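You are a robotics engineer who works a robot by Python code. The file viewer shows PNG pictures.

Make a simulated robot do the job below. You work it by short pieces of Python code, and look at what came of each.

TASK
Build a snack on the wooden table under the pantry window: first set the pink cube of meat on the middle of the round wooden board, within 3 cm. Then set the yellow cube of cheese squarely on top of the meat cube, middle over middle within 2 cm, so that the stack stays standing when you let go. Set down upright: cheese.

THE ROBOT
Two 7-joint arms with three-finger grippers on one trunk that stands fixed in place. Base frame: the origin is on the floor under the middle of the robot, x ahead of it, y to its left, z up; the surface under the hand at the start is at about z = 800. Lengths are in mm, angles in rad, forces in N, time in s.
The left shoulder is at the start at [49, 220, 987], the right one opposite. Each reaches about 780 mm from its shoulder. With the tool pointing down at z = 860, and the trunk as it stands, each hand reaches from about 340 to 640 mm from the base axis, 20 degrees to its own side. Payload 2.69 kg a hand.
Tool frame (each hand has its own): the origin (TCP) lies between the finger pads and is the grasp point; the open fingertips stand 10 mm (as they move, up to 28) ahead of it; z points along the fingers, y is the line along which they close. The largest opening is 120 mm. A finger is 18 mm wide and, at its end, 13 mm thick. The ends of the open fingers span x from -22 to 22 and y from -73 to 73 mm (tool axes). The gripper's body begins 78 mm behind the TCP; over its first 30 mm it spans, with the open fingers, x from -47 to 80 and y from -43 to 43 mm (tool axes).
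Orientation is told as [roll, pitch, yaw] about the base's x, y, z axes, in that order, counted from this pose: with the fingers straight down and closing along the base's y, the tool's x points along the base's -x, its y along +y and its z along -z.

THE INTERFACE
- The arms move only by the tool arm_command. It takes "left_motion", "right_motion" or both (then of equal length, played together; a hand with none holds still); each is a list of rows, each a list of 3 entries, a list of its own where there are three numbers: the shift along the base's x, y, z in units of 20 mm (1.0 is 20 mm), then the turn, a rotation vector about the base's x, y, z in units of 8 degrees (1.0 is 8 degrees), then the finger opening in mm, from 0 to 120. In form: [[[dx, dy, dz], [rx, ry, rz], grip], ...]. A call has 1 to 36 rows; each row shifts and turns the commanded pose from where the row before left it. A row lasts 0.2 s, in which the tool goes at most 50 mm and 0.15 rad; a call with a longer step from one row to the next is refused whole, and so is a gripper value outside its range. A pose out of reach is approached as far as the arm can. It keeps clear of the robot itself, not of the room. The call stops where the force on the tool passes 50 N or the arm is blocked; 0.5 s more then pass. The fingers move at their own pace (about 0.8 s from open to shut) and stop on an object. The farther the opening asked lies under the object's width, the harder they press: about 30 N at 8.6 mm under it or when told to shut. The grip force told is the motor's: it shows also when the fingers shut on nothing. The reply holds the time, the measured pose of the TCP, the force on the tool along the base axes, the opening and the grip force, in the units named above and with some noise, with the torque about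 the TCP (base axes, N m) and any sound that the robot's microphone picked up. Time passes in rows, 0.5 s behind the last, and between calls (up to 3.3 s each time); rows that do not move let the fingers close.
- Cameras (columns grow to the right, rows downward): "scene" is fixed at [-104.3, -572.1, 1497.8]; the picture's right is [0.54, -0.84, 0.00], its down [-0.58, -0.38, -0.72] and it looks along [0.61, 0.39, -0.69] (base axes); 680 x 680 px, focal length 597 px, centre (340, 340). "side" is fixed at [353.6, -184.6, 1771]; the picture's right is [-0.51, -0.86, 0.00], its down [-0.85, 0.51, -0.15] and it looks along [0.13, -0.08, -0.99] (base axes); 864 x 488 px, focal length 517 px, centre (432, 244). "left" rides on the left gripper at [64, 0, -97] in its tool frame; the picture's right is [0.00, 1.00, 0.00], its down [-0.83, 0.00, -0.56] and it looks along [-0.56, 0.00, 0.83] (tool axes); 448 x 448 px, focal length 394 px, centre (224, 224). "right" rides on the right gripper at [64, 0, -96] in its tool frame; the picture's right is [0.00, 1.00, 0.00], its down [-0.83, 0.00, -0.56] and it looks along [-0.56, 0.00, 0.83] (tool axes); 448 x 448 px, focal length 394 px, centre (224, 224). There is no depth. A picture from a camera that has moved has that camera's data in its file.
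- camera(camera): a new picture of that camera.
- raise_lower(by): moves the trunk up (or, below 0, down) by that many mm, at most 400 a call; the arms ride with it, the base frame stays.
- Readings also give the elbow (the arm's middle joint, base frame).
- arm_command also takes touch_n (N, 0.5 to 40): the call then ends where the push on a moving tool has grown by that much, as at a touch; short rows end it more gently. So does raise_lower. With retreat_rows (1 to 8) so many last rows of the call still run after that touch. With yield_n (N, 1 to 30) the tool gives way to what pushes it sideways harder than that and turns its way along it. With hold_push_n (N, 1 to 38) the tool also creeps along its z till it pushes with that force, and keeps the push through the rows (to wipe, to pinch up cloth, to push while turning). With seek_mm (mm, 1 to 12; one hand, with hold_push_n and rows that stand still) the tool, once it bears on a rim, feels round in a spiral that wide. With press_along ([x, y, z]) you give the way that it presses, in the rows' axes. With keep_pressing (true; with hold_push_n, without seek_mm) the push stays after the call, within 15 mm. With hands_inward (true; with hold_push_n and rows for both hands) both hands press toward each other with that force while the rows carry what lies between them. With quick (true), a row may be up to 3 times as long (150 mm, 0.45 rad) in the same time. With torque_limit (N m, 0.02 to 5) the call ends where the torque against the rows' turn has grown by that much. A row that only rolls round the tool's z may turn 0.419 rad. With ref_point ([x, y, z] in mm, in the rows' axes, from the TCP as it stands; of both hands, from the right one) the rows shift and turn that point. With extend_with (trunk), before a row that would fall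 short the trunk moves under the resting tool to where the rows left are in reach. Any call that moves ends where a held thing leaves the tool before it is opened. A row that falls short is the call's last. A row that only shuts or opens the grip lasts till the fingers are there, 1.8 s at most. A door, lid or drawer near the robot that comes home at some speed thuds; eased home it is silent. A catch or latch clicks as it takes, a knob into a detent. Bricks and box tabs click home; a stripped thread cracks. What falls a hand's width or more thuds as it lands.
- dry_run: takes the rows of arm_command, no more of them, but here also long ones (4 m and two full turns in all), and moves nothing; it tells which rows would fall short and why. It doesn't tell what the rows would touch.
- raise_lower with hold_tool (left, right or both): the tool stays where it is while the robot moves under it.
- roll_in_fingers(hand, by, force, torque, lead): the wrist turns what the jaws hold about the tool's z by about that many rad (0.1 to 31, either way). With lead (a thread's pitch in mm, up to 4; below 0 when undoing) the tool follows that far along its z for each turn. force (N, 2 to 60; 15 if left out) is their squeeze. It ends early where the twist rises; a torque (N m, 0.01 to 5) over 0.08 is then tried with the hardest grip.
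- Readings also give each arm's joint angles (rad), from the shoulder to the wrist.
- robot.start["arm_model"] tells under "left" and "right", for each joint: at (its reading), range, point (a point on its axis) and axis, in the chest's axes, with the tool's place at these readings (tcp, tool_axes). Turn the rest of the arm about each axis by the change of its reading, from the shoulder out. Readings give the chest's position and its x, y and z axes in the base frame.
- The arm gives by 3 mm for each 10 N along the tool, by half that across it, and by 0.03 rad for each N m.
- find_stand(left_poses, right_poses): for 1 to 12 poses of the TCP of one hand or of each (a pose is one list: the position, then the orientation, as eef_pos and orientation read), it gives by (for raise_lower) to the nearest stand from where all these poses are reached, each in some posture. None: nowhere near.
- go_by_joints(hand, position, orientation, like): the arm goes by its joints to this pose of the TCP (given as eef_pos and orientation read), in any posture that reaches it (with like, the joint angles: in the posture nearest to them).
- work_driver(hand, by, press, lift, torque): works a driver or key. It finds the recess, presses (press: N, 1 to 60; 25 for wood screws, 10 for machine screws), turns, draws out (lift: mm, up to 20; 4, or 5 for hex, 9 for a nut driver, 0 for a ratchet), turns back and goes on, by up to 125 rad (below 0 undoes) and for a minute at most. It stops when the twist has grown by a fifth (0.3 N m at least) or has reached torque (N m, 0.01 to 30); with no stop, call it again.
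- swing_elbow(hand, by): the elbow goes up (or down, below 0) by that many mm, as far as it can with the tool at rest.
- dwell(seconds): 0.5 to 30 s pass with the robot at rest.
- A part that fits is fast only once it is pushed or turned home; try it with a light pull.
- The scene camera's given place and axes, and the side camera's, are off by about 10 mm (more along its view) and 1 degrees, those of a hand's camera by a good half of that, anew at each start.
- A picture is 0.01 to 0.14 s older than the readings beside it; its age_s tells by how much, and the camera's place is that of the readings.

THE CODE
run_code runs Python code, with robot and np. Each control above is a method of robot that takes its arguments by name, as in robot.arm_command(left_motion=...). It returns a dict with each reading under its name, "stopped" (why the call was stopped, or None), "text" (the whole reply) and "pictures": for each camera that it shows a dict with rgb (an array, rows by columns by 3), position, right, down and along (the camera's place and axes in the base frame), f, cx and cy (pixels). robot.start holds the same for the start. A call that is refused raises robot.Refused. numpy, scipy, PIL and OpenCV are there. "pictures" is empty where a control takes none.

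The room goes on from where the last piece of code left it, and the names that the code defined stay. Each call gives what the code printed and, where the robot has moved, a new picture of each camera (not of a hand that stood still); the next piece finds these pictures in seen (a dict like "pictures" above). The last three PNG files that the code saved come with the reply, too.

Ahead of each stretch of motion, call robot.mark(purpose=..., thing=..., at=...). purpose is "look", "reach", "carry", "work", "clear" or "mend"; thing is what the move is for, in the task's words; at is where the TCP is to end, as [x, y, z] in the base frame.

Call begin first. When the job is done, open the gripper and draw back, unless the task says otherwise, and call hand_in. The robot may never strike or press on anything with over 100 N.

Request:
begin()

```text
The code runs in /workdir/runs/start0.
clock: 0.0
left_eef_pos: [280.3, -27.9, 1106.6]
left_orientation: [-0.001, 0.0, 0.0]
left_contact_force: [0.4, -1.1, 0.0]
left_wrist_torque: [0.04, 0.03, -0.03]
left_width: 120.1
left_grasp_force: 0.1
left_joint angles: [2.96, 0.079, 1.6, 1.297, -0.648, -1.873, 1.384]
left_elbow: [219.7, 216.6, 1223.4]
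right_eef_pos: [359.3, -433.2, 1039.9]
right_orientation: [0.0, 0.0, 0.002]
right_contact_force: [-1.2, -0.6, 0.7]
right_wrist_torque: [0.01, -0.01, 0.0]
right_width: 119.8
right_grasp_force: 0.1
right_joint angles: [2.96, -0.154, -1.232, 1.396, 0.628, -1.639, -1.103]
right_elbow: [225.7, -200.9, 1219.5]
trunk travel left (down, up): [-357.0, 81.0]
chest position: [31.3, -0.1, 995.8]
chest axes: [[0.9074, -0.0004, -0.4202], [0.0004, 1.0, 0.0], [0.4202, -0.0002, 0.9074]]
at 0 s; pictures: scene, right, left, side
```

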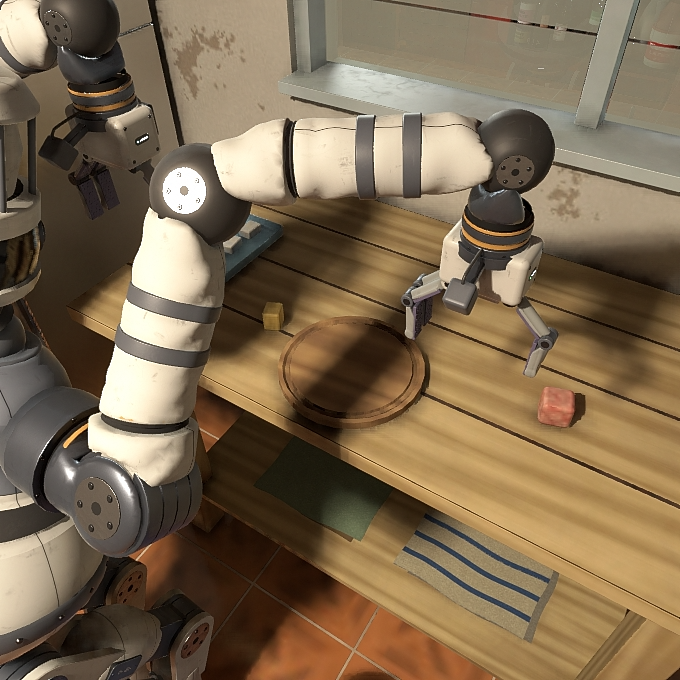

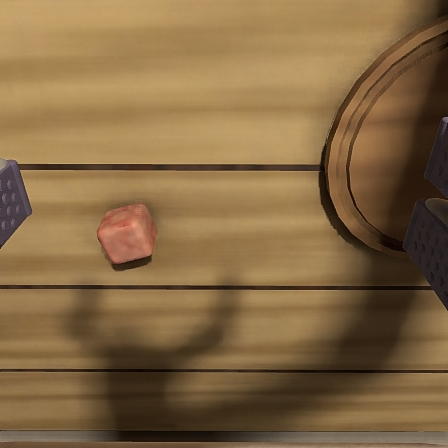

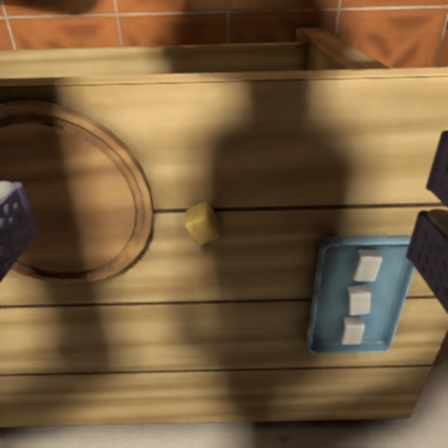

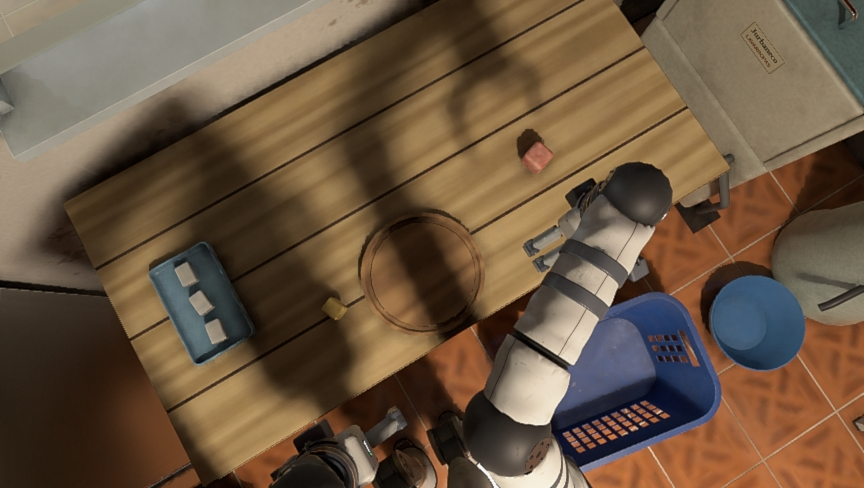

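```python
from PIL import Image
import cv2
P=robot.start['pictures']
for k,v in P.items():
    print(k,{a:(np.round(b,4).tolist() if a!='rgb' else b.shape) for a,b in v.items()})
def crop(p,box,s,name):
    im=Image.fromarray(p['rgb']).crop(box); im=im.resize((im.width*s,im.height*s),Image.BICUBIC); im.save(name)
def ray(p,u,v):
    d=np.array(p['along'])+np.array(p['right'])*(u-p['cx'])/p['f']+np.array(p['down'])*(v-p['cy'])/p['f']
    return np.array(p['position'],float),d/np.linalg.norm(d)
def onz(p,u,v,z):
    o,d=ray(p,u,v); return o+d*(z-o[2])/d[2]
def proj(p,X):
    r=np.array(X,float)-np.array(p['position']); z=r@np.array(p['along'])
    return np.stack([p['cx']+p['f']*(r@np.array(p['right']))/z,p['cy']+p['f']*(r@np.array(p['down']))/z],-1)
def tri(obs):
    A=np.zeros((3,3));b=np.zeros(3)
    for p,u,v in obs:
        o,d=ray(p,u,v);M=np.eye(3)-np.outer(d,d);A+=M;b+=M@o
    X=np.linalg.solve(A,b)
    return X,[np.round(proj(p,X)-[u,v],1) for p,u,v in obs]
print('meat',tri([(P['scene'],557,407),(P['side'],537,157),(P['right'],127,235)]))
print('cheese',tri([(P['scene'],273,316),(P['side'],334,308),(P['left'],202,224)]))
print('board',tri([(P['scene'],352,369),(P['side'],422,272)]))
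print(robot.start.keys())
print(robot.start['arm_model'])
crop(P['scene'],(240,280,600,450),3,'a.png')
crop(P['side'],(300,120,580,350),4,'b.png')
crop(P['left'],(150,170,260,280),8,'c.png')
```

```text
scene {'position': [-104.3, -572.1, 1497.8], 'right': [0.5425, -0.8401, 0.0], 'down': [-0.5818, -0.3757, -0.7214], 'along': [0.606, 0.3913, -0.6925], 'f': 597.4, 'cx': 340.0, 'cy': 340.0, 'age_s': 0.035, 'rgb': (680, 680, 3)}
right {'position': [294.6, -433.4, 1137.5], 'right': [-0.0035, 1.0, 0.0015], 'down': [0.8312, 0.002, 0.556], 'along': [0.556, 0.0031, -0.8312], 'f': 394.3, 'cx': 224.0, 'cy': 224.0, 'age_s': 0.03, 'rgb': (448, 448, 3)}
left {'position': [216.0, -27.9, 1205.1], 'right': [0.0055, 1.0, -0.0014], 'down': [0.8306, -0.0038, 0.5568], 'along': [0.5568, -0.0042, -0.8307], 'f': 394.3, 'cx': 224.0, 'cy': 224.0, 'age_s': 0.034, 'rgb': (448, 448, 3)}
side {'position': [353.6, -184.6, 1771.0], 'right': [-0.5147, -0.8573, 0.0], 'down': [-0.8473, 0.5087, -0.1527], 'along': [0.1309, -0.0786, -0.9883], 'f': 517.1, 'cx': 432.0, 'cy': 244.0, 'age_s': 0.035, 'rgb': (488, 864, 3)}
meat (array([ 522.76815691, -526.36239156,  826.14994619]), [array([-8.1,  4. ]), array([ 3.3, -4. ]), array([0.6, 5.7])])
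cheese (array([474.36554084, -53.61688955, 818.89446231]), [array([-4. , -0.3]), array([ 2.7, -4.1]), array([ 1.8, -0.3])])
board (array([ 451.21617037, -225.39979669,  803.83289276]), [array([-5.7,  0.6]), array([ 1.9, -4.5])])
dict_keys(['stopped', 'text', 'clock', 'left_eef_pos', 'left_orientation', 'left_contact_force', 'left_wrist_torque', 'left_width', 'left_grasp_force', 'left_joint angles', 'left_elbow', 'right_eef_pos', 'right_orientation', 'right_contact_force', 'right_wrist_torque', 'right_width', 'right_grasp_force', 'right_joint angles', 'right_elbow', 'trunk travel left (down, up)', 'chest position', 'chest axes', 'pictures', 'arm_model'])
{'left': {'at': [2.96008, 0.07784, 1.59959, 1.29591, -0.64717, -1.87221, 1.38457], 'range': [[-1.15192, 2.96706], [-0.40143, 2.56563], [-2.56563, 2.56563], [0.03491, 2.51327], [-2.86234, 2.86234], [-2.00713, 2.00713], [-3.00197, 3.00197]], 'point': [[20.0, 154.2, 0.0], [20.0, 220.2, 0.0], [35.7, 227.0, 85.7], [72.0, 214.6, 287.9], [80.0, 143.7, 343.6], [86.4, -27.7, 406.6], [109.6, -27.8, 356.7]], 'axis': [[0.0, -1.0, 0.0], [-0.9836, 0.0, 0.1805], [-0.18, -0.0777, -0.9806], [0.9836, -0.0287, -0.1782], [-0.0351, 0.9381, -0.3447], [-0.8914, -0.1853, -0.4135], [-0.421, 0.001, 0.9071]], 'slides': [False, False, False, False, False, False, False], 'tcp': [179.2, -28.0, 206.7], 'tool_axes': [[-0.9071, -0.0001, -0.421], [0.0003, 1.0, -0.001], [0.421, -0.001, -0.9071]]}, 'right': {'at': [2.96008, -0.15429, -1.23238, 1.39557, 0.62797, -1.63956, -1.10375], 'range': [[-1.15192, 2.96706], [-0.40143, 2.56563], [-2.56563, 2.56563], [0.03491, 2.51327], [-2.86234, 2.86234], [-2.00713, 2.00713], [-3.00197, 3.00197]], 'point': [[20.0, -154.2, 0.0], [20.0, -220.2, 0.0], [35.6, -206.8, 84.9], [82.0, -201.8, 285.3], [117.7, -269.6, 333.6], [186.9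, -432.5, 379.5], [210.0, -432.5, 329.6]], 'axis': [[0.0, -1.0, 0.0], [0.9836, 0.0, -0.1806], [0.1785, 0.1537, 0.9719], [0.9186, 0.328, -0.2205], [0.3784, -0.891, 0.2509], [-0.8104, -0.4498, -0.3753], [0.4202, 0.0, -0.9074]], 'slides': [False, False, False, False, False, False, False], 'tcp': [279.5, -432.5, 179.5], 'tool_axes': [[-0.9074, 0.0004, -0.4202], [0.0004, 1.0, 0.0002], [0.4202, 0.0, -0.9074]]}}
at 0 s; pictures: a.png, b.png, c.png
```

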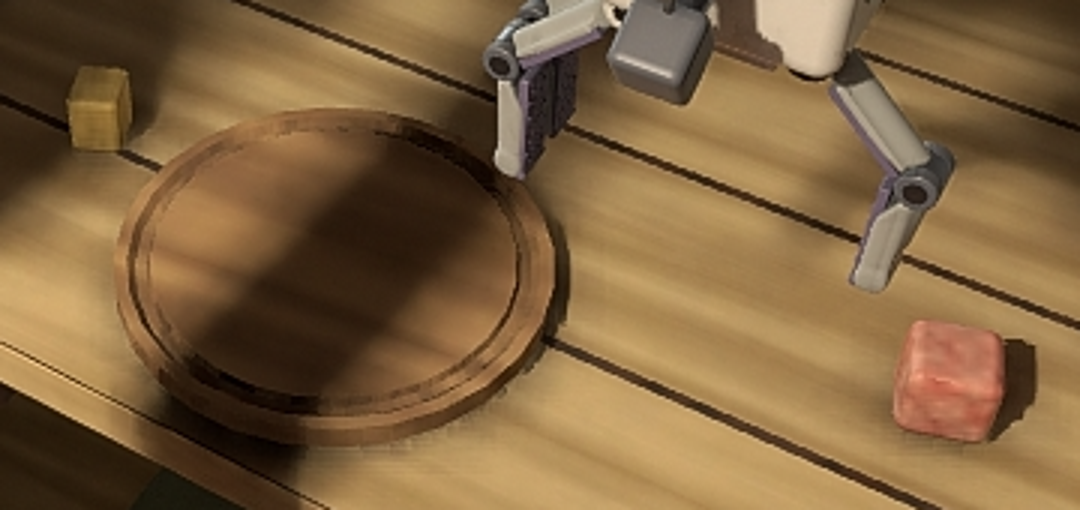

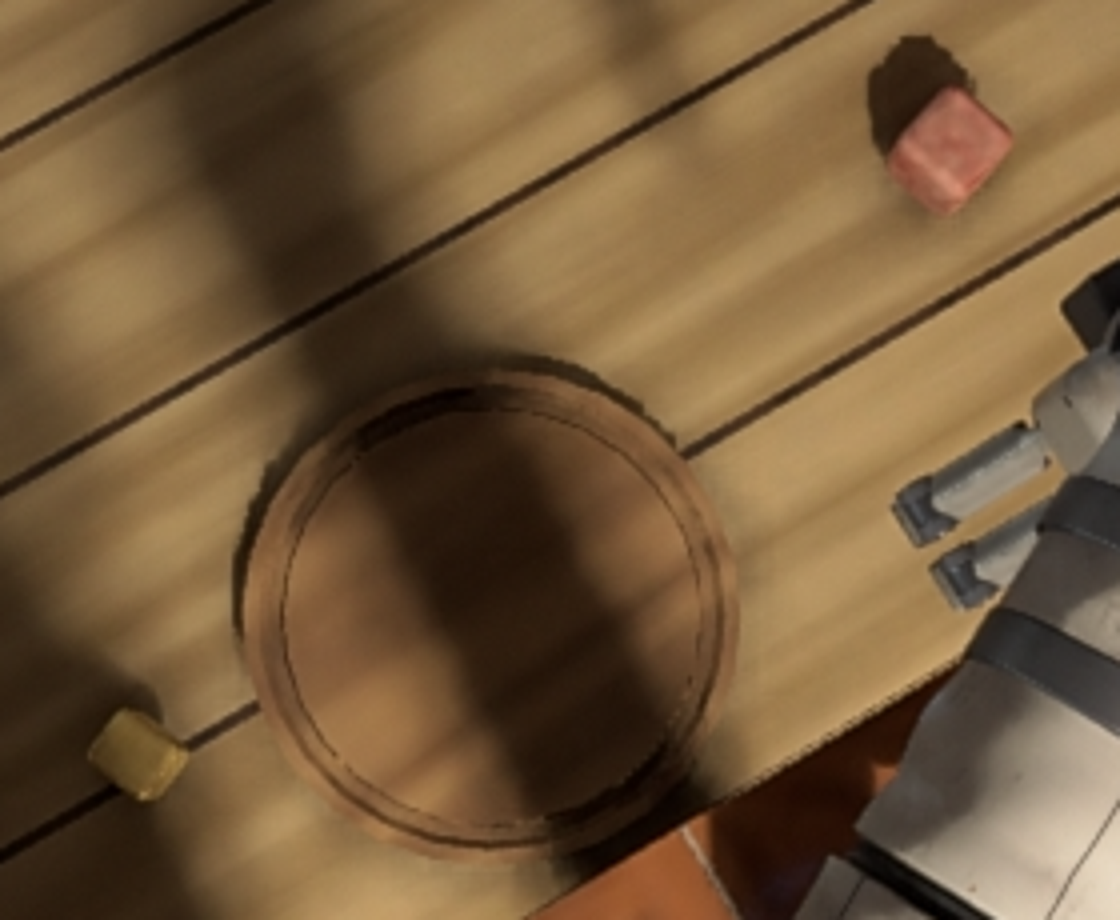

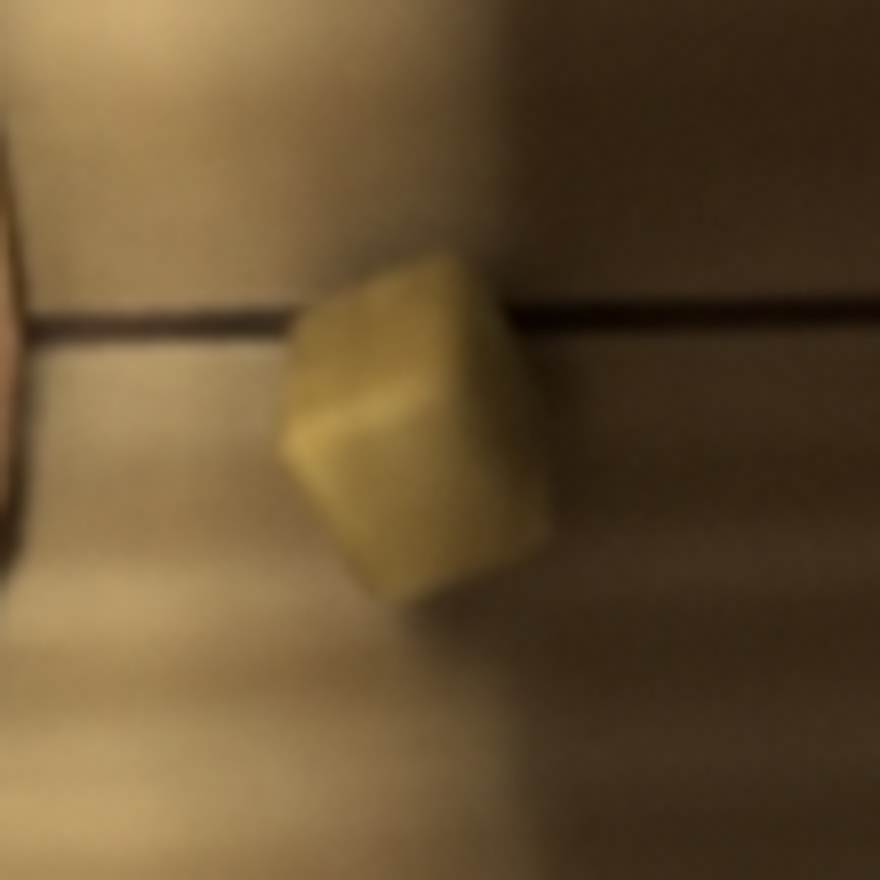

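```python
def crop2(p,c,r,s,g=1.0):
    im=p['rgb'][c[1]-r:c[1]+r,c[0]-r:c[0]+r]
    im=cv2.resize(im,None,fx=s,fy=s,interpolation=cv2.INTER_CUBIC)
    return np.clip(255*(im/255.)**g,0,255).astype(np.uint8)
a=np.hstack([crop2(P['right'],(127,235),50,6),crop2(P['scene'],(557,407),30,10),crop2(P['side'],(537,157),25,12)])
Image.fromarray(a).save('a.png')
b=np.hstack([crop2(P['left'],(202,224),30,10,.7),crop2(P['scene'],(273,316),20,15,.7),crop2(P['side'],(334,308),20,15,.7)])
Image.fromarray(b).save('b.png')
def ortho(p,z,x0=300,x1=700,y0=-650,y1=150,s=1):
    xs=np.arange(x1,x0,-1/s); ys=np.arange(y1,y0,-1/s)
    X,Y=np.meshgrid(xs,ys,indexing='ij')
    uv=proj(p,np.stack([X,Y,np.full_like(X,z,dtype=float)],-1)).astype(np.float32)
    return cv2.remap(p['rgb'],uv[...,0]-.5,uv[...,1]-.5,cv2.INTER_LINEAR)
ims=[ortho(P[k],800) for k in ['scene','side','left','right']]
for im in ims:
    for i in range(0,400,100): im[i,:]=[0,255,255]
    for j in range(50,800,100): im[:,j]=[0,255,255]
Image.fromarray(np.vstack([np.hstack(ims[:2]),np.hstack(ims[2:])])).save('c.png')
```

```text
at 0 s; pictures: a.png, b.png, c.png
```

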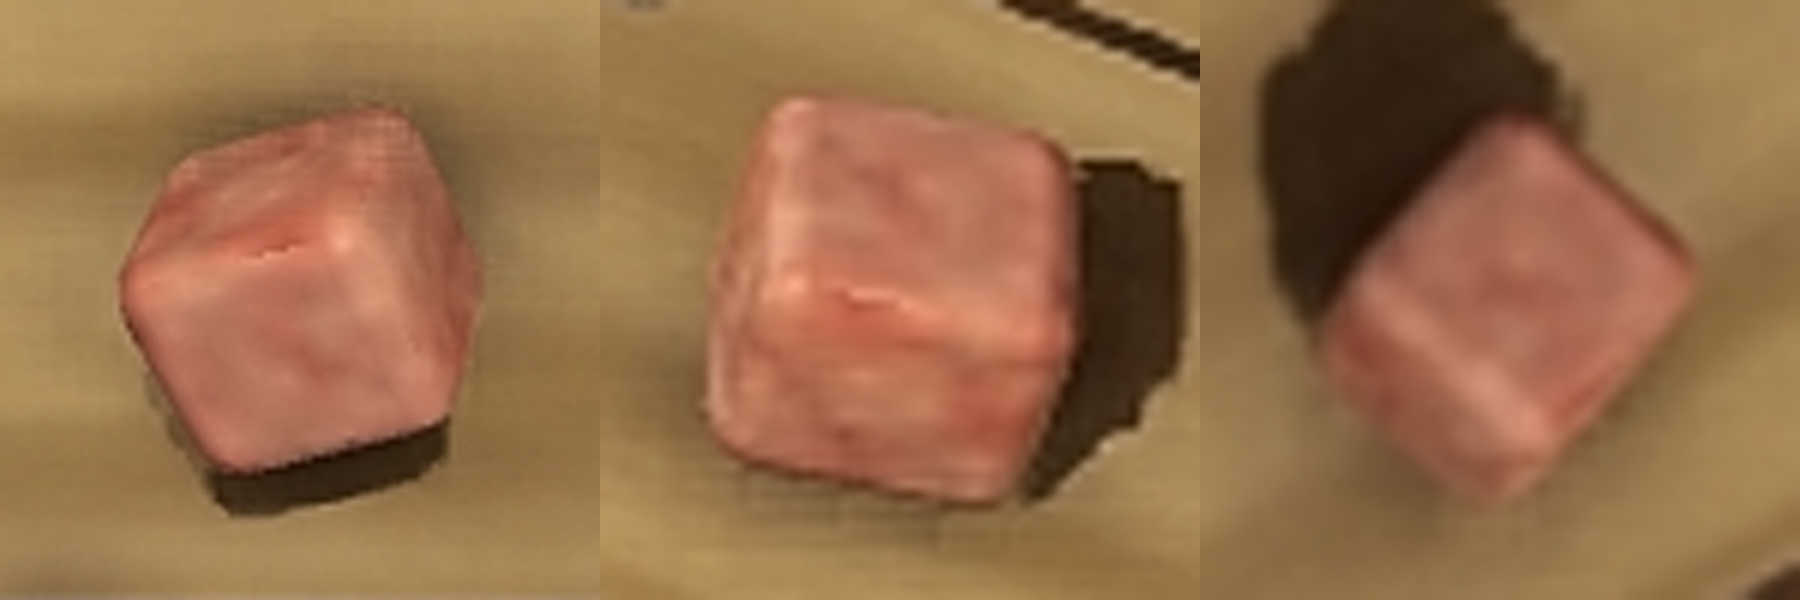

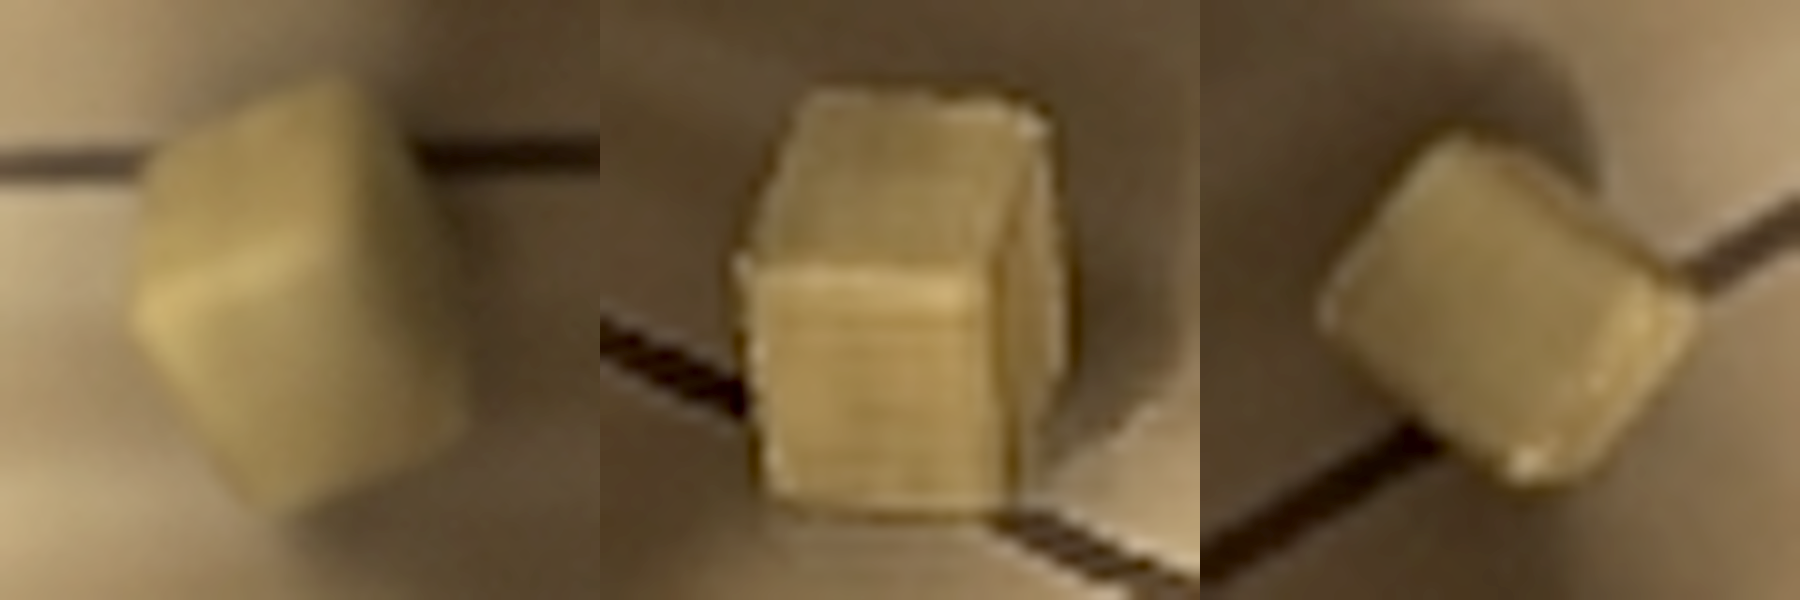

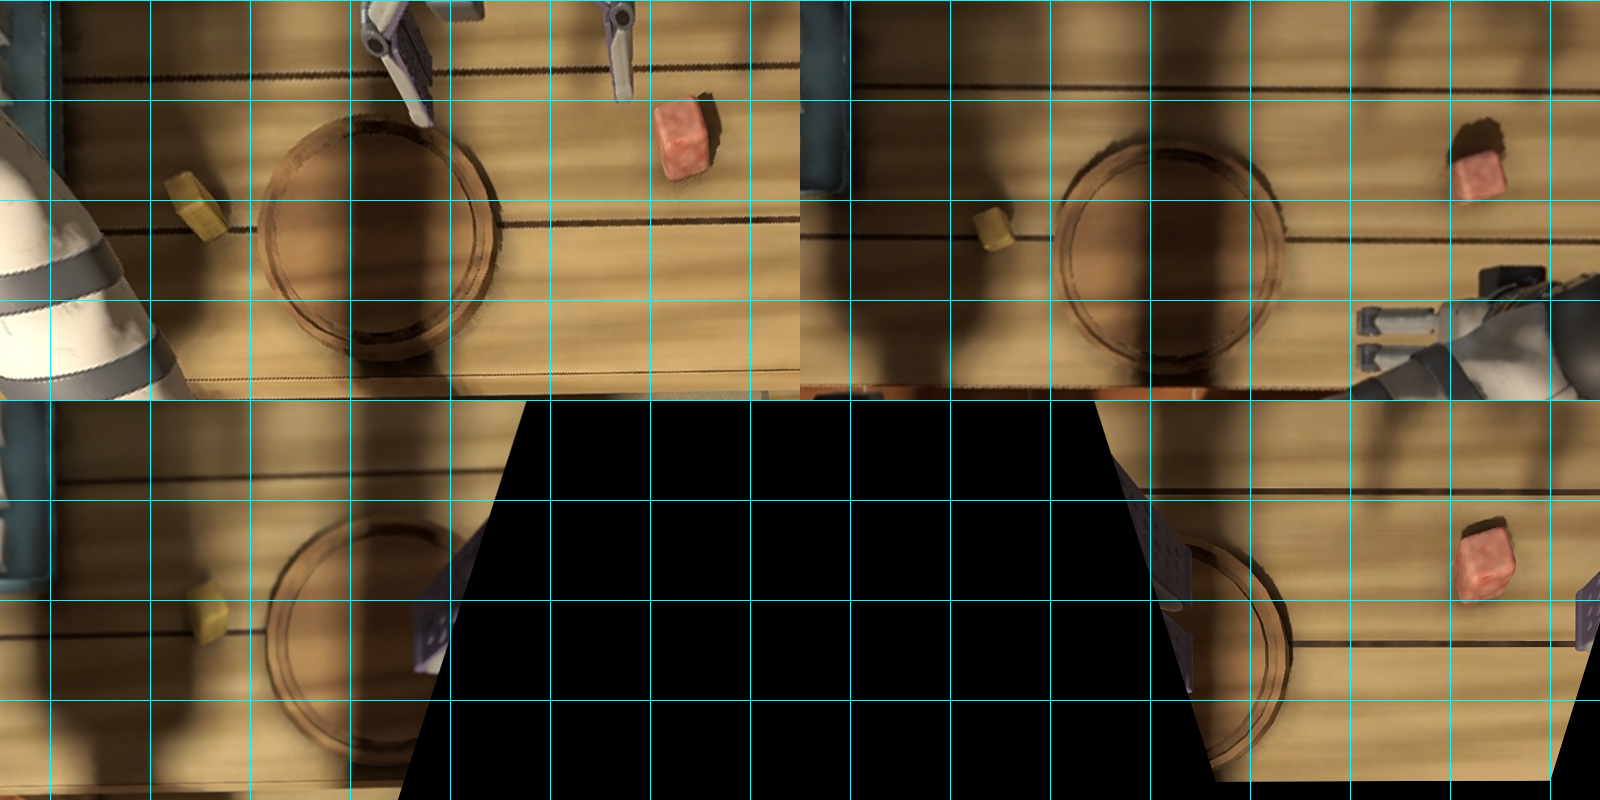

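```python
from scipy.optimize import least_squares
from scipy.spatial.transform import Rotation as Rot
def corner(c,yaw,d,s):
    R=Rot.from_euler('z',yaw).as_matrix()
    return np.array(c)+R@(np.array([s[0]*d[0]/2,s[1]*d[1]/2,s[2]*d[2]]))
def fitbox(obs,c0,yaw0,d0):
    ks=list(obs)
    def f(q):
        r=[]
        for i,k in enumerate(ks):
            p,org,sc,pts=obs[k]
            for s,(u,v) in pts.items():
                r+=list(proj(p,corner([q[4+2*i],q[5+2*i],800],q[0],q[1:4],s))-[org[0]+u/sc,org[1]+v/sc])
        return r
    s=least_squares(f,[yaw0,*d0]+list(c0)*len(ks))
    print('yaw',np.degrees(s.x[0]).round(1),'dims',s.x[1:4].round(1),{k:s.x[4+2*i:6+2*i].round(1) for i,k in enumerate(ks)},'rms',np.sqrt(np.mean(s.fun**2)).round(2))
    return s.x
m=fitbox({'right':(P['right'],(77,185),6,{(-1,-1,1):(115,285),(-1,1,1):(345,228),(1,1,1):(452,415),(1,-1,1):(218,482),(-1,-1,0):(180,160),(-1,1,0):(392,95),(1,1,0):(485,280)}),
 'scene':(P['scene'],(527,377),10,{(1,1,1):(175,90),(1,-1,1):(478,138),(-1,-1,1):(470,335),(-1,1,1):(160,285),(-1,1,0):(105,452),(-1,-1,0):(415,510)}),
 'side':(P['side'],(512,132),12,{(1,-1,1):(315,100),(-1,-1,1):(503,268),(-1,1,1):(345,445),(1,1,1):(160,280),(1,1,0):(115,350),(-1,1,0):(295,508)})},[522,-526],.3,[42,42,42])
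c=fitbox({'left':(P['left'],(172,194),10,{(-1,-1,1):(128,312),(-1,1,1):(335,240),(1,1,1):(475,430),(1,-1,1):(268,528),(-1,-1,0):(148,152),(-1,1,0):(347,68)}),
 'scene':(P['scene'],(253,296),15,{(1,1,1):(208,85),(1,-1,1):(452,105),(-1,-1,1):(390,285),(-1,1,1):(135,265),(-1,1,0):(165,505),(-1,-1,0):(415,520)}),
 'side':(P['side'],(314,288),15,{(1,-1,1):(252,125),(-1,-1,1):(450,285),(-1,1,1):(320,480),(1,1,1):(112,318)})},[474,-53],.4,[30,30,30])
```

```text
yaw 17.4 dims [38.9 40.5 38.4] {'right': array([ 517.8, -526.3]), 'scene': array([ 542.8, -531.9]), 'side': array([ 518.9, -519.3])} rms 0.68
yaw 25.8 dims [32.1 27.5 35.6] {'left': array([474.5, -55. ]), 'scene': array([478.4, -60.1]), 'side': array([469.2, -46.4])} rms 0.51
at 0 s; pictures: none, as the robot has not moved
```

```python
last=robot.start
def pose(h,r=None):
    r=r or last
    return np.array(r[h+'_eef_pos'],float),Rot.from_euler('xyz',r[h+'_orientation'])
def long_rows(h,wps):
    p,R=pose(h);rows=[]
    for q,yaw,g in wps:
        R2=Rot.from_euler('z',yaw,degrees=True)
        rows.append([((np.array(q)-p)/20).tolist(),(np.degrees((R2*R.inv()).as_rotvec())/8).tolist(),g]);p=np.array(q,float);R=R2
    return rows
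print(robot.dry_run(right_motion=long_rows('right',[((520,-526,900),17,80),((520,-526,832),17,80),((520,-526,900),17,30),((450,-228,900),17,30),((450,-228,850),17,30),((450,-228,950),17,80),((400,-450,1000),17,80)]))['text'])
print(robot.dry_run(left_motion=long_rows('left',[((474,-54,900),26,80),((474,-54,832),26,80),((474,-54,930),26,30),((450,-228,930),17,30),((450,-228,885),17,30),((450,-228,980),17,80)]))['text'])
Image.fromarray(np.hstack([ortho(P[k],815,310,600,-380,-80,2) for k in ['scene','side']])).save('a.png')
Image.fromarray(np.hstack([ortho(P[k],815,310,600,-380,-80,2) for k in ['left','right']])).save('b.png')
```

```text
right hand would fall short: row 1, 2, 3 (row 1: the arm is stretched; short by 26.0 mm and 0.035 rad; another posture of the arm reaches the last pose; with extend_with the robot looks for a place from which the rows are in reach)
left hand would fall short: row 4, 5, 6 (row 4: the arm would meet the robot's body; short by 127.0 mm and 0.105 rad; no clear posture reaches the last pose from here; with extend_with the robot looks for a place from which the rows are in reach)
at 0 s; pictures: scene, side, a.png, b.png
```

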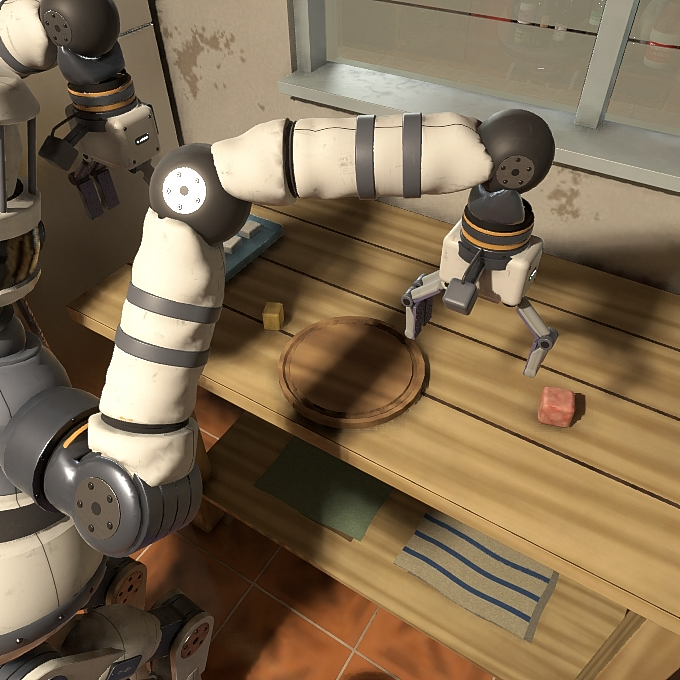

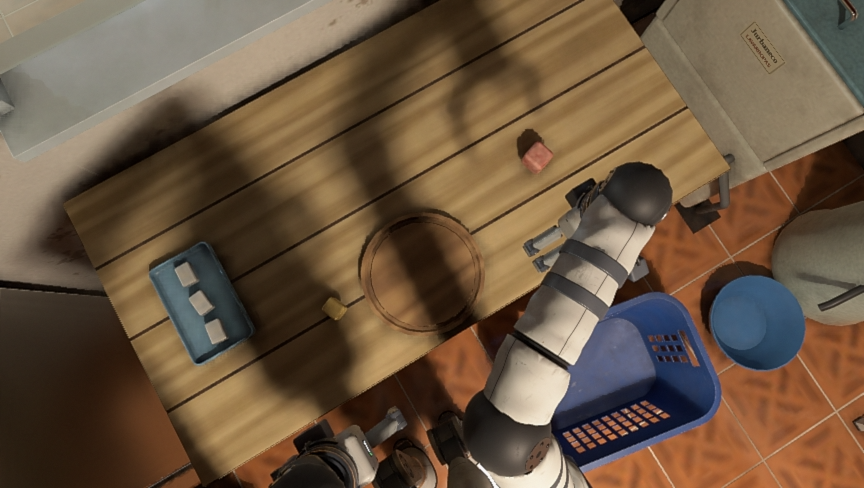

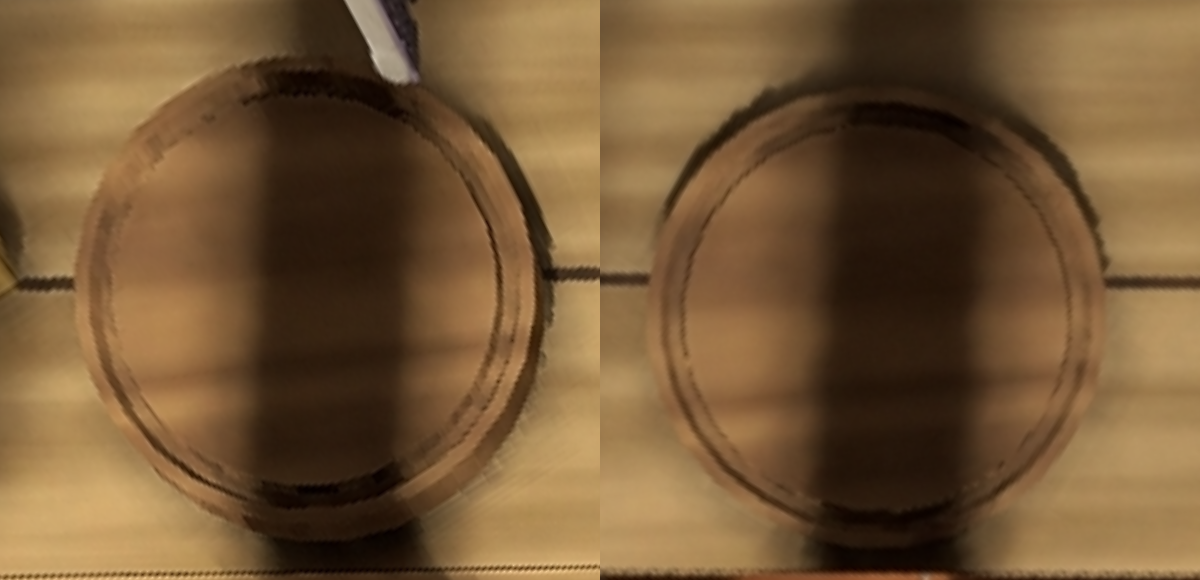

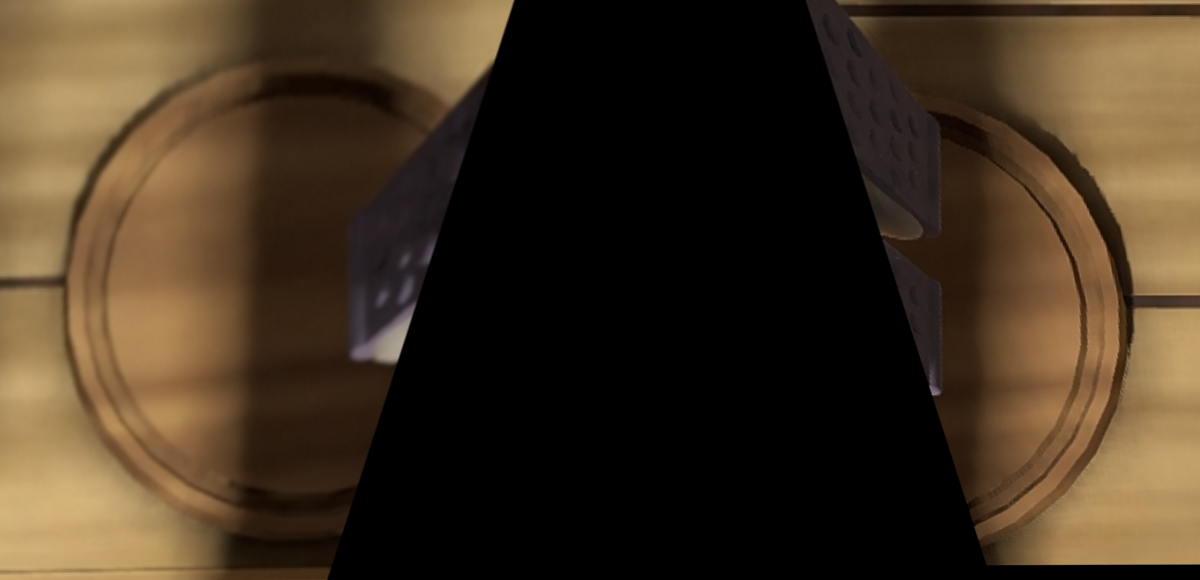

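```python
y=np.radians
mp=[[520,-526,900,0,0,y(17)],[520,-526,830,0,0,y(17)],[530,-536,900,0,0,y(17)],[445,-228,910,0,0,y(17)],[445,-228,845,0,0,y(17)]]
cp=[[474,-54,920,0,0,y(26)],[474,-54,830,0,0,y(26)],[445,-228,960,0,0,y(17)],[445,-228,880,0,0,y(17)]]
for kw in [dict(right_poses=mp),dict(right_poses=mp+cp),dict(left_poses=cp),dict(right_poses=cp),dict(right_poses=mp[:3],left_poses=cp)]:
    try: print(robot.find_stand(**kw)['text'])
    except Exception as e: print(e)
print(robot.dry_run(right_motion=long_rows('right',[((445,-228,900),17,80),((474,-54,900),26,80),((474,-54,832),26,80),((474,-54,930),26,30),((450,-228,930),17,30),((450,-228,885),17,30),((450,-228,980),17,80)]))['text'])
print(robot.dry_run(right_motion=long_rows('right',[((520,-526,832),17,80)]))['text'])
print(robot.dry_run(right_motion=long_rows('right',[((520,-526,890),17,80)]))['text'])
```

```text
by: None
by: None
by: None
by: -100.0
by: None
right hand would fall short: row 1, 2, 3, 4, 5, 6, 7 (row 1: the arm would meet the other arm; short by 151.0 mm and 0.157 rad; another posture of the arm reaches the last pose; with extend_with the robot looks for a place from which the rows are in reach)
right hand would fall short: row 1 (row 1: the arm is stretched; short by 8.0 mm and 0.0 rad; no clear posture reaches the last pose from here; it does with the tool turned by [-0.244, -0.07, 0.0] rad about the base axes; with extend_with the robot looks for a place from which the rows are in reach)
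right hand would fall short: row 1 (row 1: the arm is stretched; short by 21.0 mm and 0.017 rad; no clear posture reaches the last pose from here; it does with the tool turned by [-0.122, -0.227, 0.0] rad about the base axes; with extend_with the robot looks for a place from which the rows are in reach)
at 0 s; pictures: scene, side
```

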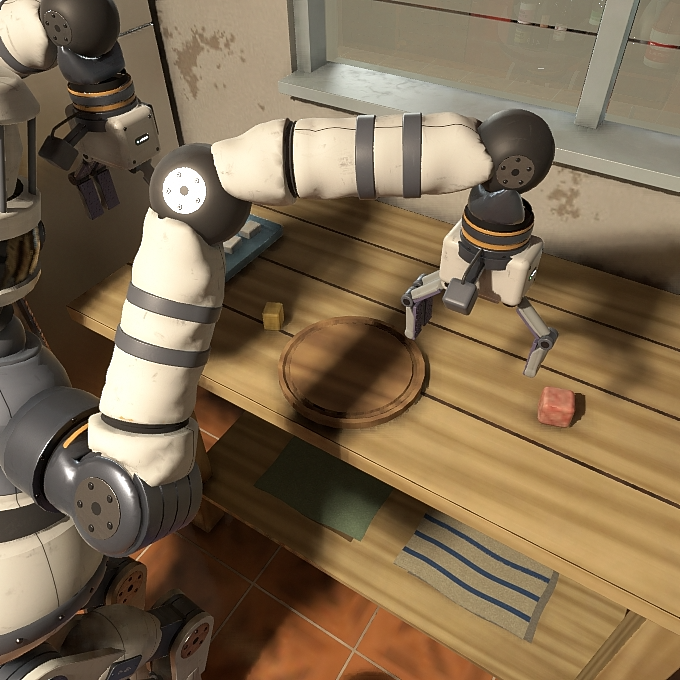

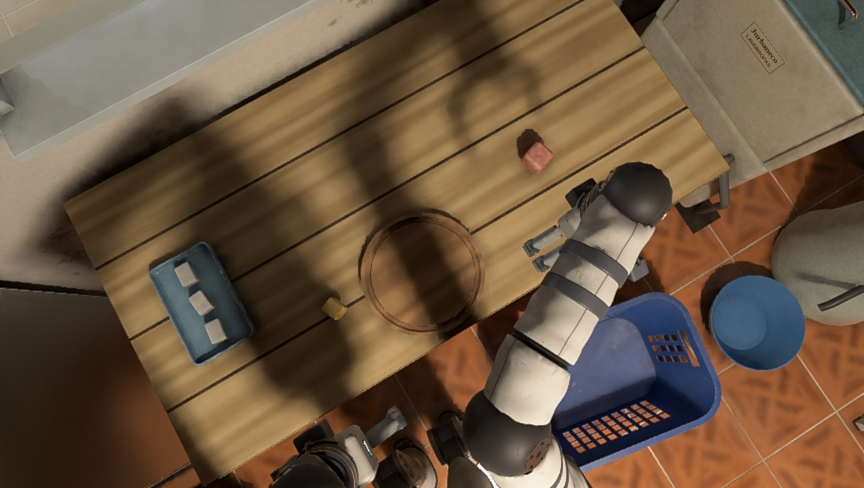

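```python
def RR(yaw,pitch=0): return Rot.from_euler('xyz',[0,pitch,yaw],degrees=True)
def long_rows(h,wps):
    p,R=pose(h);rows=[]
    for q,R2,g in wps:
        rows.append([((np.array(q)-p)/20).tolist(),(np.degrees((R2*R.inv()).as_rotvec())/8).tolist(),g]);p=np.array(q,float);R=R2
    return rows
for t in (15,20,25):
    R=RR(17,-t); a=R.apply([0,0,-1])
    g=np.array([520,-526,824])-14*a; pl=np.array([445,-228,840])-14*a
    w=[(g-75*a,R,80),(g+[5,-5,0],R,80),(g+[-15,15,50],R,30),(pl+[0,0,50],R,30),(pl,R,30),(pl+[0,0,70],R,70),
       ((474,-54,905),RR(26),70),((474,-54,832),RR(26),70),((474,-54,920),RR(26),20),((445,-228,920),RR(17),20),((445,-228,885),RR(17),20),((445,-228,990),RR(17),70)]
    print(t,robot.dry_run(right_motion=long_rows('right',w))['text'])
```

```text
15 every row is in reach
20 every row is in reach
25 every row is in reach
at 0 s; pictures: scene, side
```

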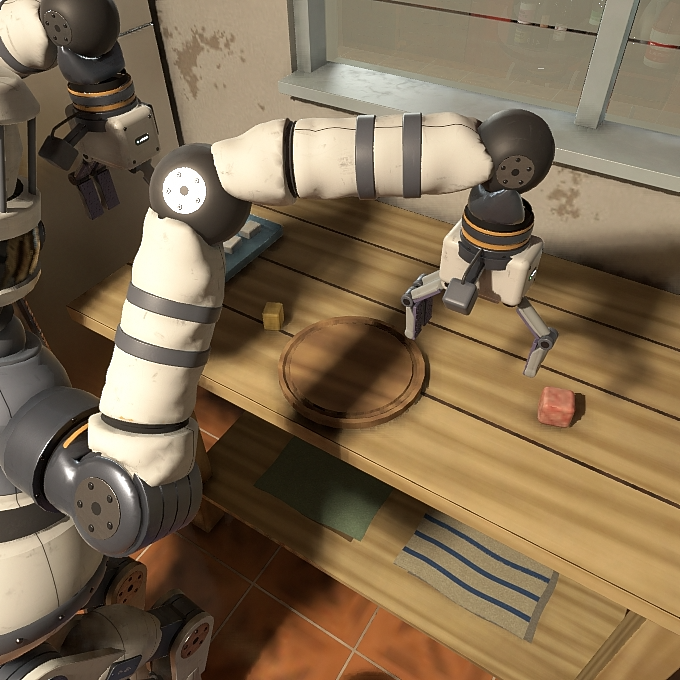

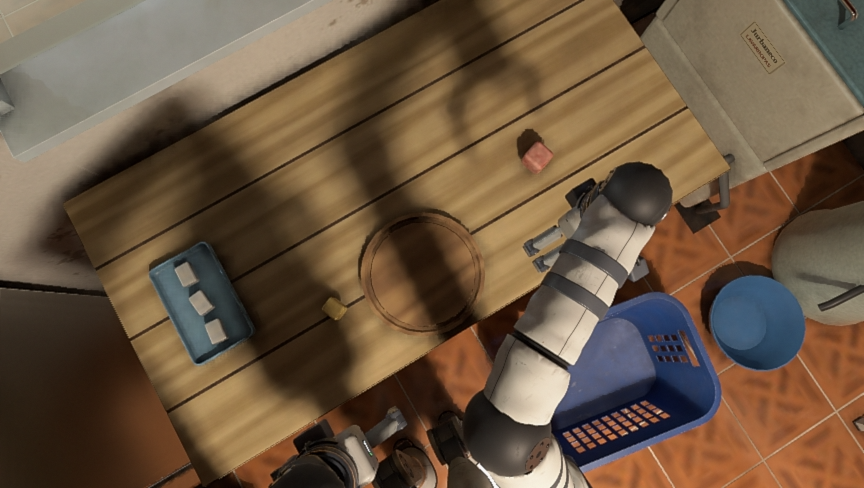

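```python
from scipy.spatial.transform import Slerp
from math import comb
def path_rows(h,ctrl,R2,g,g0=None,step=36,rstep=0.11,nmin=3):
    # Bezier from the present pose through control points, eased
    p,R=pose(h); C=np.array([p]+[np.array(c,float) for c in ctrl]); k=len(C)-1
    t=np.linspace(0,1,400); B=sum(comb(k,i)*((1-t)**(k-i)*t**i)[:,None]*C[i] for i in range(k+1))
    s=np.r_[0,np.cumsum(np.linalg.norm(np.diff(B,axis=0),axis=1))]
    rv=(R2*R.inv()).as_rotvec()
    n=int(max(nmin,np.ceil(1.4*s[-1]/step),np.ceil(1.4*np.linalg.norm(rv)/rstep)))
    u=np.linspace(0,1,n+1); e=0.2*u+0.8*(3*u**2-2*u**3)
    Q=np.stack([np.interp(e*s[-1],s,B[:,j]) for j in range(3)],1)
    return [[((Q[i+1]-Q[i])/20).tolist(),(np.degrees(rv*(e[i+1]-e[i]))/8).tolist(),float(g)] for i in range(n)]
def run(rows,**kw):
    global last
    last=robot.arm_command(right_motion=rows,**kw)
    print({k:last[k] for k in ['stopped','clock','right_eef_pos','right_orientation','right_contact_force','right_width','right_grasp_force','right_elbow','right_joint angles','chest position']})
    for l in last['text'].split('\n'):
        if 'sound' in l.lower() or 'heard' in l.lower(): print(l)
    return last
Rm=RR(17,-20); am=Rm.apply([0,0,-1])
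gm=np.array([520,-526,824])-14*am
pre=gm-70*am
rows=path_rows('right',[pre-60*am,pre],Rm,85)
print(len(rows),robot.dry_run(right_motion=rows)['text'])
robot.mark(purpose='reach',thing='pink cube of meat',at=gm.round(1).tolist())
r1=run(rows)
```

```text
9 every row is in reach
{'stopped': None, 'clock': 2.2, 'right_eef_pos': [490.8, -534.0, 905.5], 'right_orientation': [0.003, -0.349, 0.295], 'right_contact_force': [0.8, -0.6, 0.1], 'right_width': 85.0, 'right_grasp_force': 0.0, 'right_elbow': [277.6, -327.0, 1131.6], 'right_joint angles': [2.613, 0.286, -1.103, 1.023, 1.08, -1.368, -1.45], 'chest position': [31.3, -0.1, 996.2]}
at 2 s; pictures: scene, right, side
```

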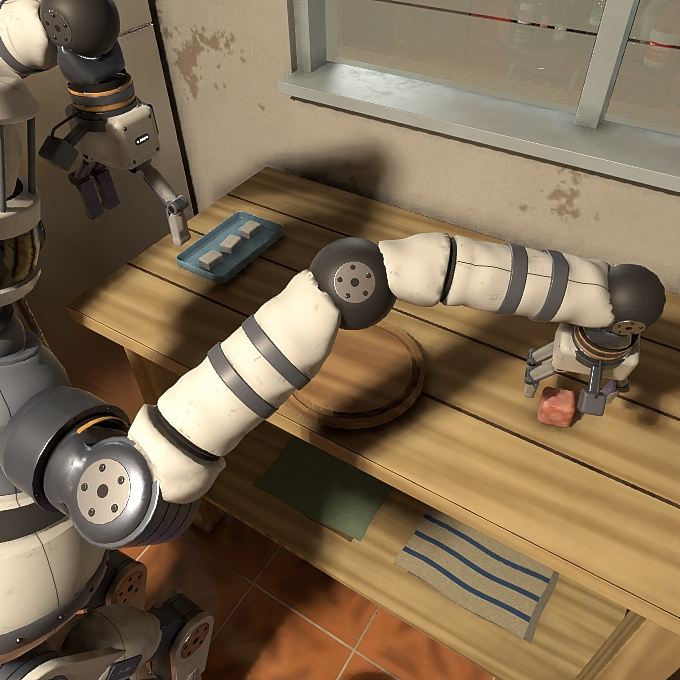

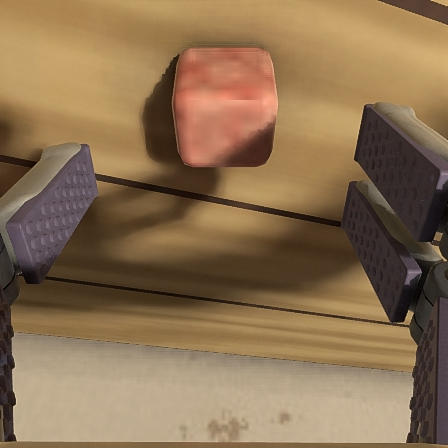

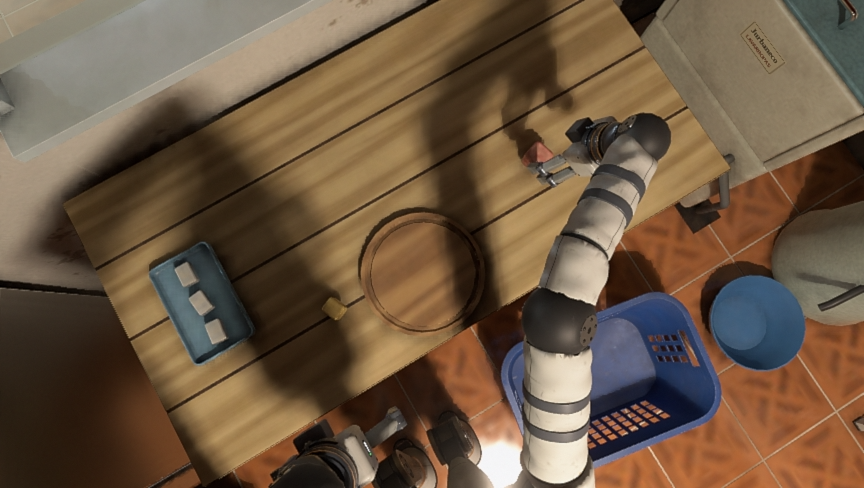

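```python
S1=dict(seen)
def drawbox(p,c,yaw,d,s=3):
    im=cv2.resize(p['rgb'],None,fx=s,fy=s,interpolation=cv2.INTER_CUBIC).copy()
    S=[(a,b,z) for a in(-1,1) for b in(-1,1) for z in(0,1)]
    for i in S:
        for j in S:
            if sum(a!=b for a,b in zip(i,j))==1:
                cv2.line(im,tuple((proj(p,corner(c,yaw,d,i))*s).round().astype(int).tolist()),tuple((proj(p,corner(c,yaw,d,j))*s).round().astype(int).tolist()),(0,255,255),1)
    return im
print(tri([(P['right'],127.2,233.5),(S1['right'],225.5,106)]))
Image.fromarray(drawbox(S1['right'],[518,-526,800],np.radians(17.4),[39,40.5,38.4])[:750,300:1100]).save('a.png')
for p,uv in [(P['right'],(100,287)),(P['right'],(300,288)),(S1['right'],(110,178)),(S1['right'],(330,222)),(P['right'],(100,370)),(S1['right'],(224,302))]:
    print(onz(p,*uv,800).round(1))
```

```text
(array([ 516.19140405, -527.20668933,  819.32213734]), [array([ 0. , -2.3]), array([-1.3,  4.7])])
[ 608.1 -574.7  800. ]
[ 609.1 -344.   800. ]
[ 602.6 -577.5  800. ]
[ 603.1 -417.8  800. ]
[ 761.  -600.9  800. ]
[ 757.9 -452.2  800. ]
at 2 s; pictures: a.png
```

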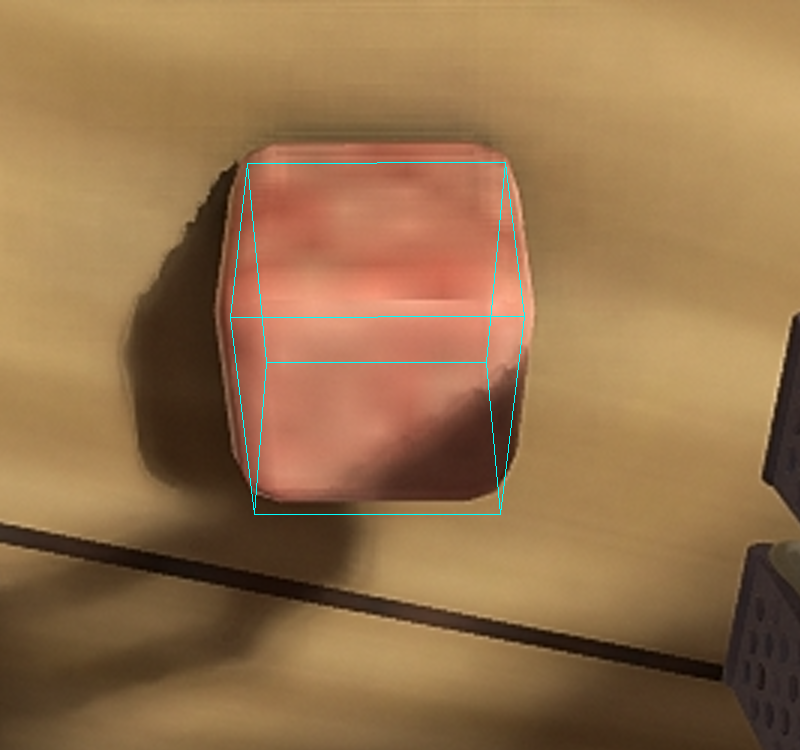

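```python
gm=np.array([517,-527,825])-14*am
robot.mark(purpose='reach',thing='pink cube of meat',at=gm.round(1).tolist())
Z=lambda g:[[0,0,0],[0,0,0],float(g)]
rows=path_rows('right',[gm],Rm,75,step=22)
r2=run(rows+[Z(35)])
```

```text
{'stopped': None, 'clock': 4.7, 'right_eef_pos': [514.6, -525.7, 835.8], 'right_orientation': [-0.001, -0.349, 0.297], 'right_contact_force': [-0.4, 0.9, 1.1], 'right_width': 42.4, 'right_grasp_force': 21.0, 'right_elbow': [299.8, -325.6, 1101.3], 'right_joint angles': [2.473, 0.286, -1.021, 1.031, 1.166, -1.244, -1.478], 'chest position': [31.2, -0.0, 996.2]}
at 5 s; pictures: scene, right, side
```

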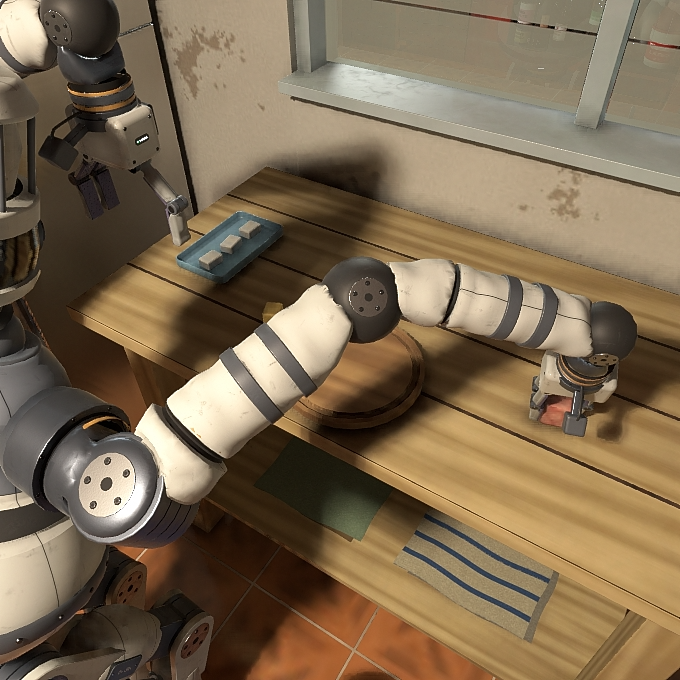

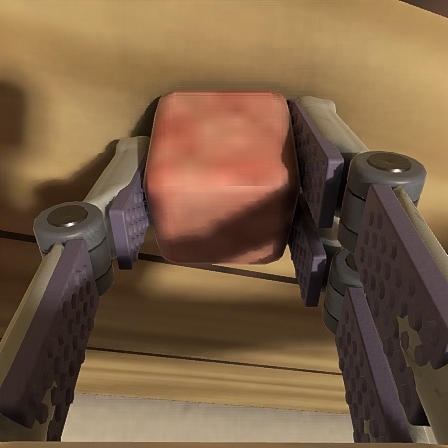

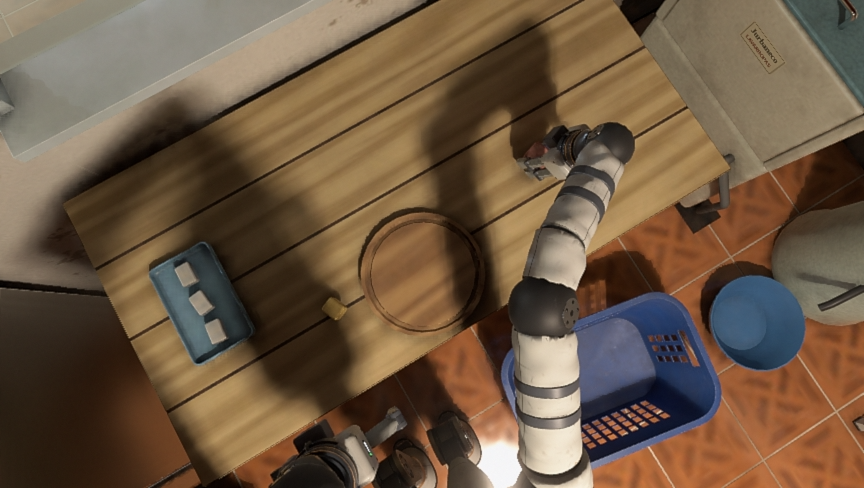

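```python
S2=dict(seen)
rows=path_rows('right',[[503,-520,935],[441,-228,945],[441,-228,868]],Rm,35,step=42)
d=robot.dry_run(right_motion=rows)['text'];print(len(rows),d)
if 'every row' in d:
    robot.mark(purpose='carry',thing='pink cube of meat',at=[441,-228,854])
    r3=run(rows)
```

```text
13 every row is in reach
{'stopped': 'stopped in row 7 (right hand): the held thing left the tool; the commanded pose is now the measured one', 'clock': 8.6, 'right_eef_pos': [477.5, -394.7, 918.8], 'right_orientation': [-0.007, -0.35, 0.295], 'right_contact_force': [0.3, 0.0, -1.3], 'right_width': 34.3, 'right_grasp_force': 0.0, 'right_elbow': [150.6, -481.7, 1066.7], 'right_joint angles': [2.766, 1.206, 1.058, 1.613, -1.339, -1.421, 0.07], 'chest position': [30.1, 0.3, 996.0]}
at 9 s; pictures: scene, right, side
```

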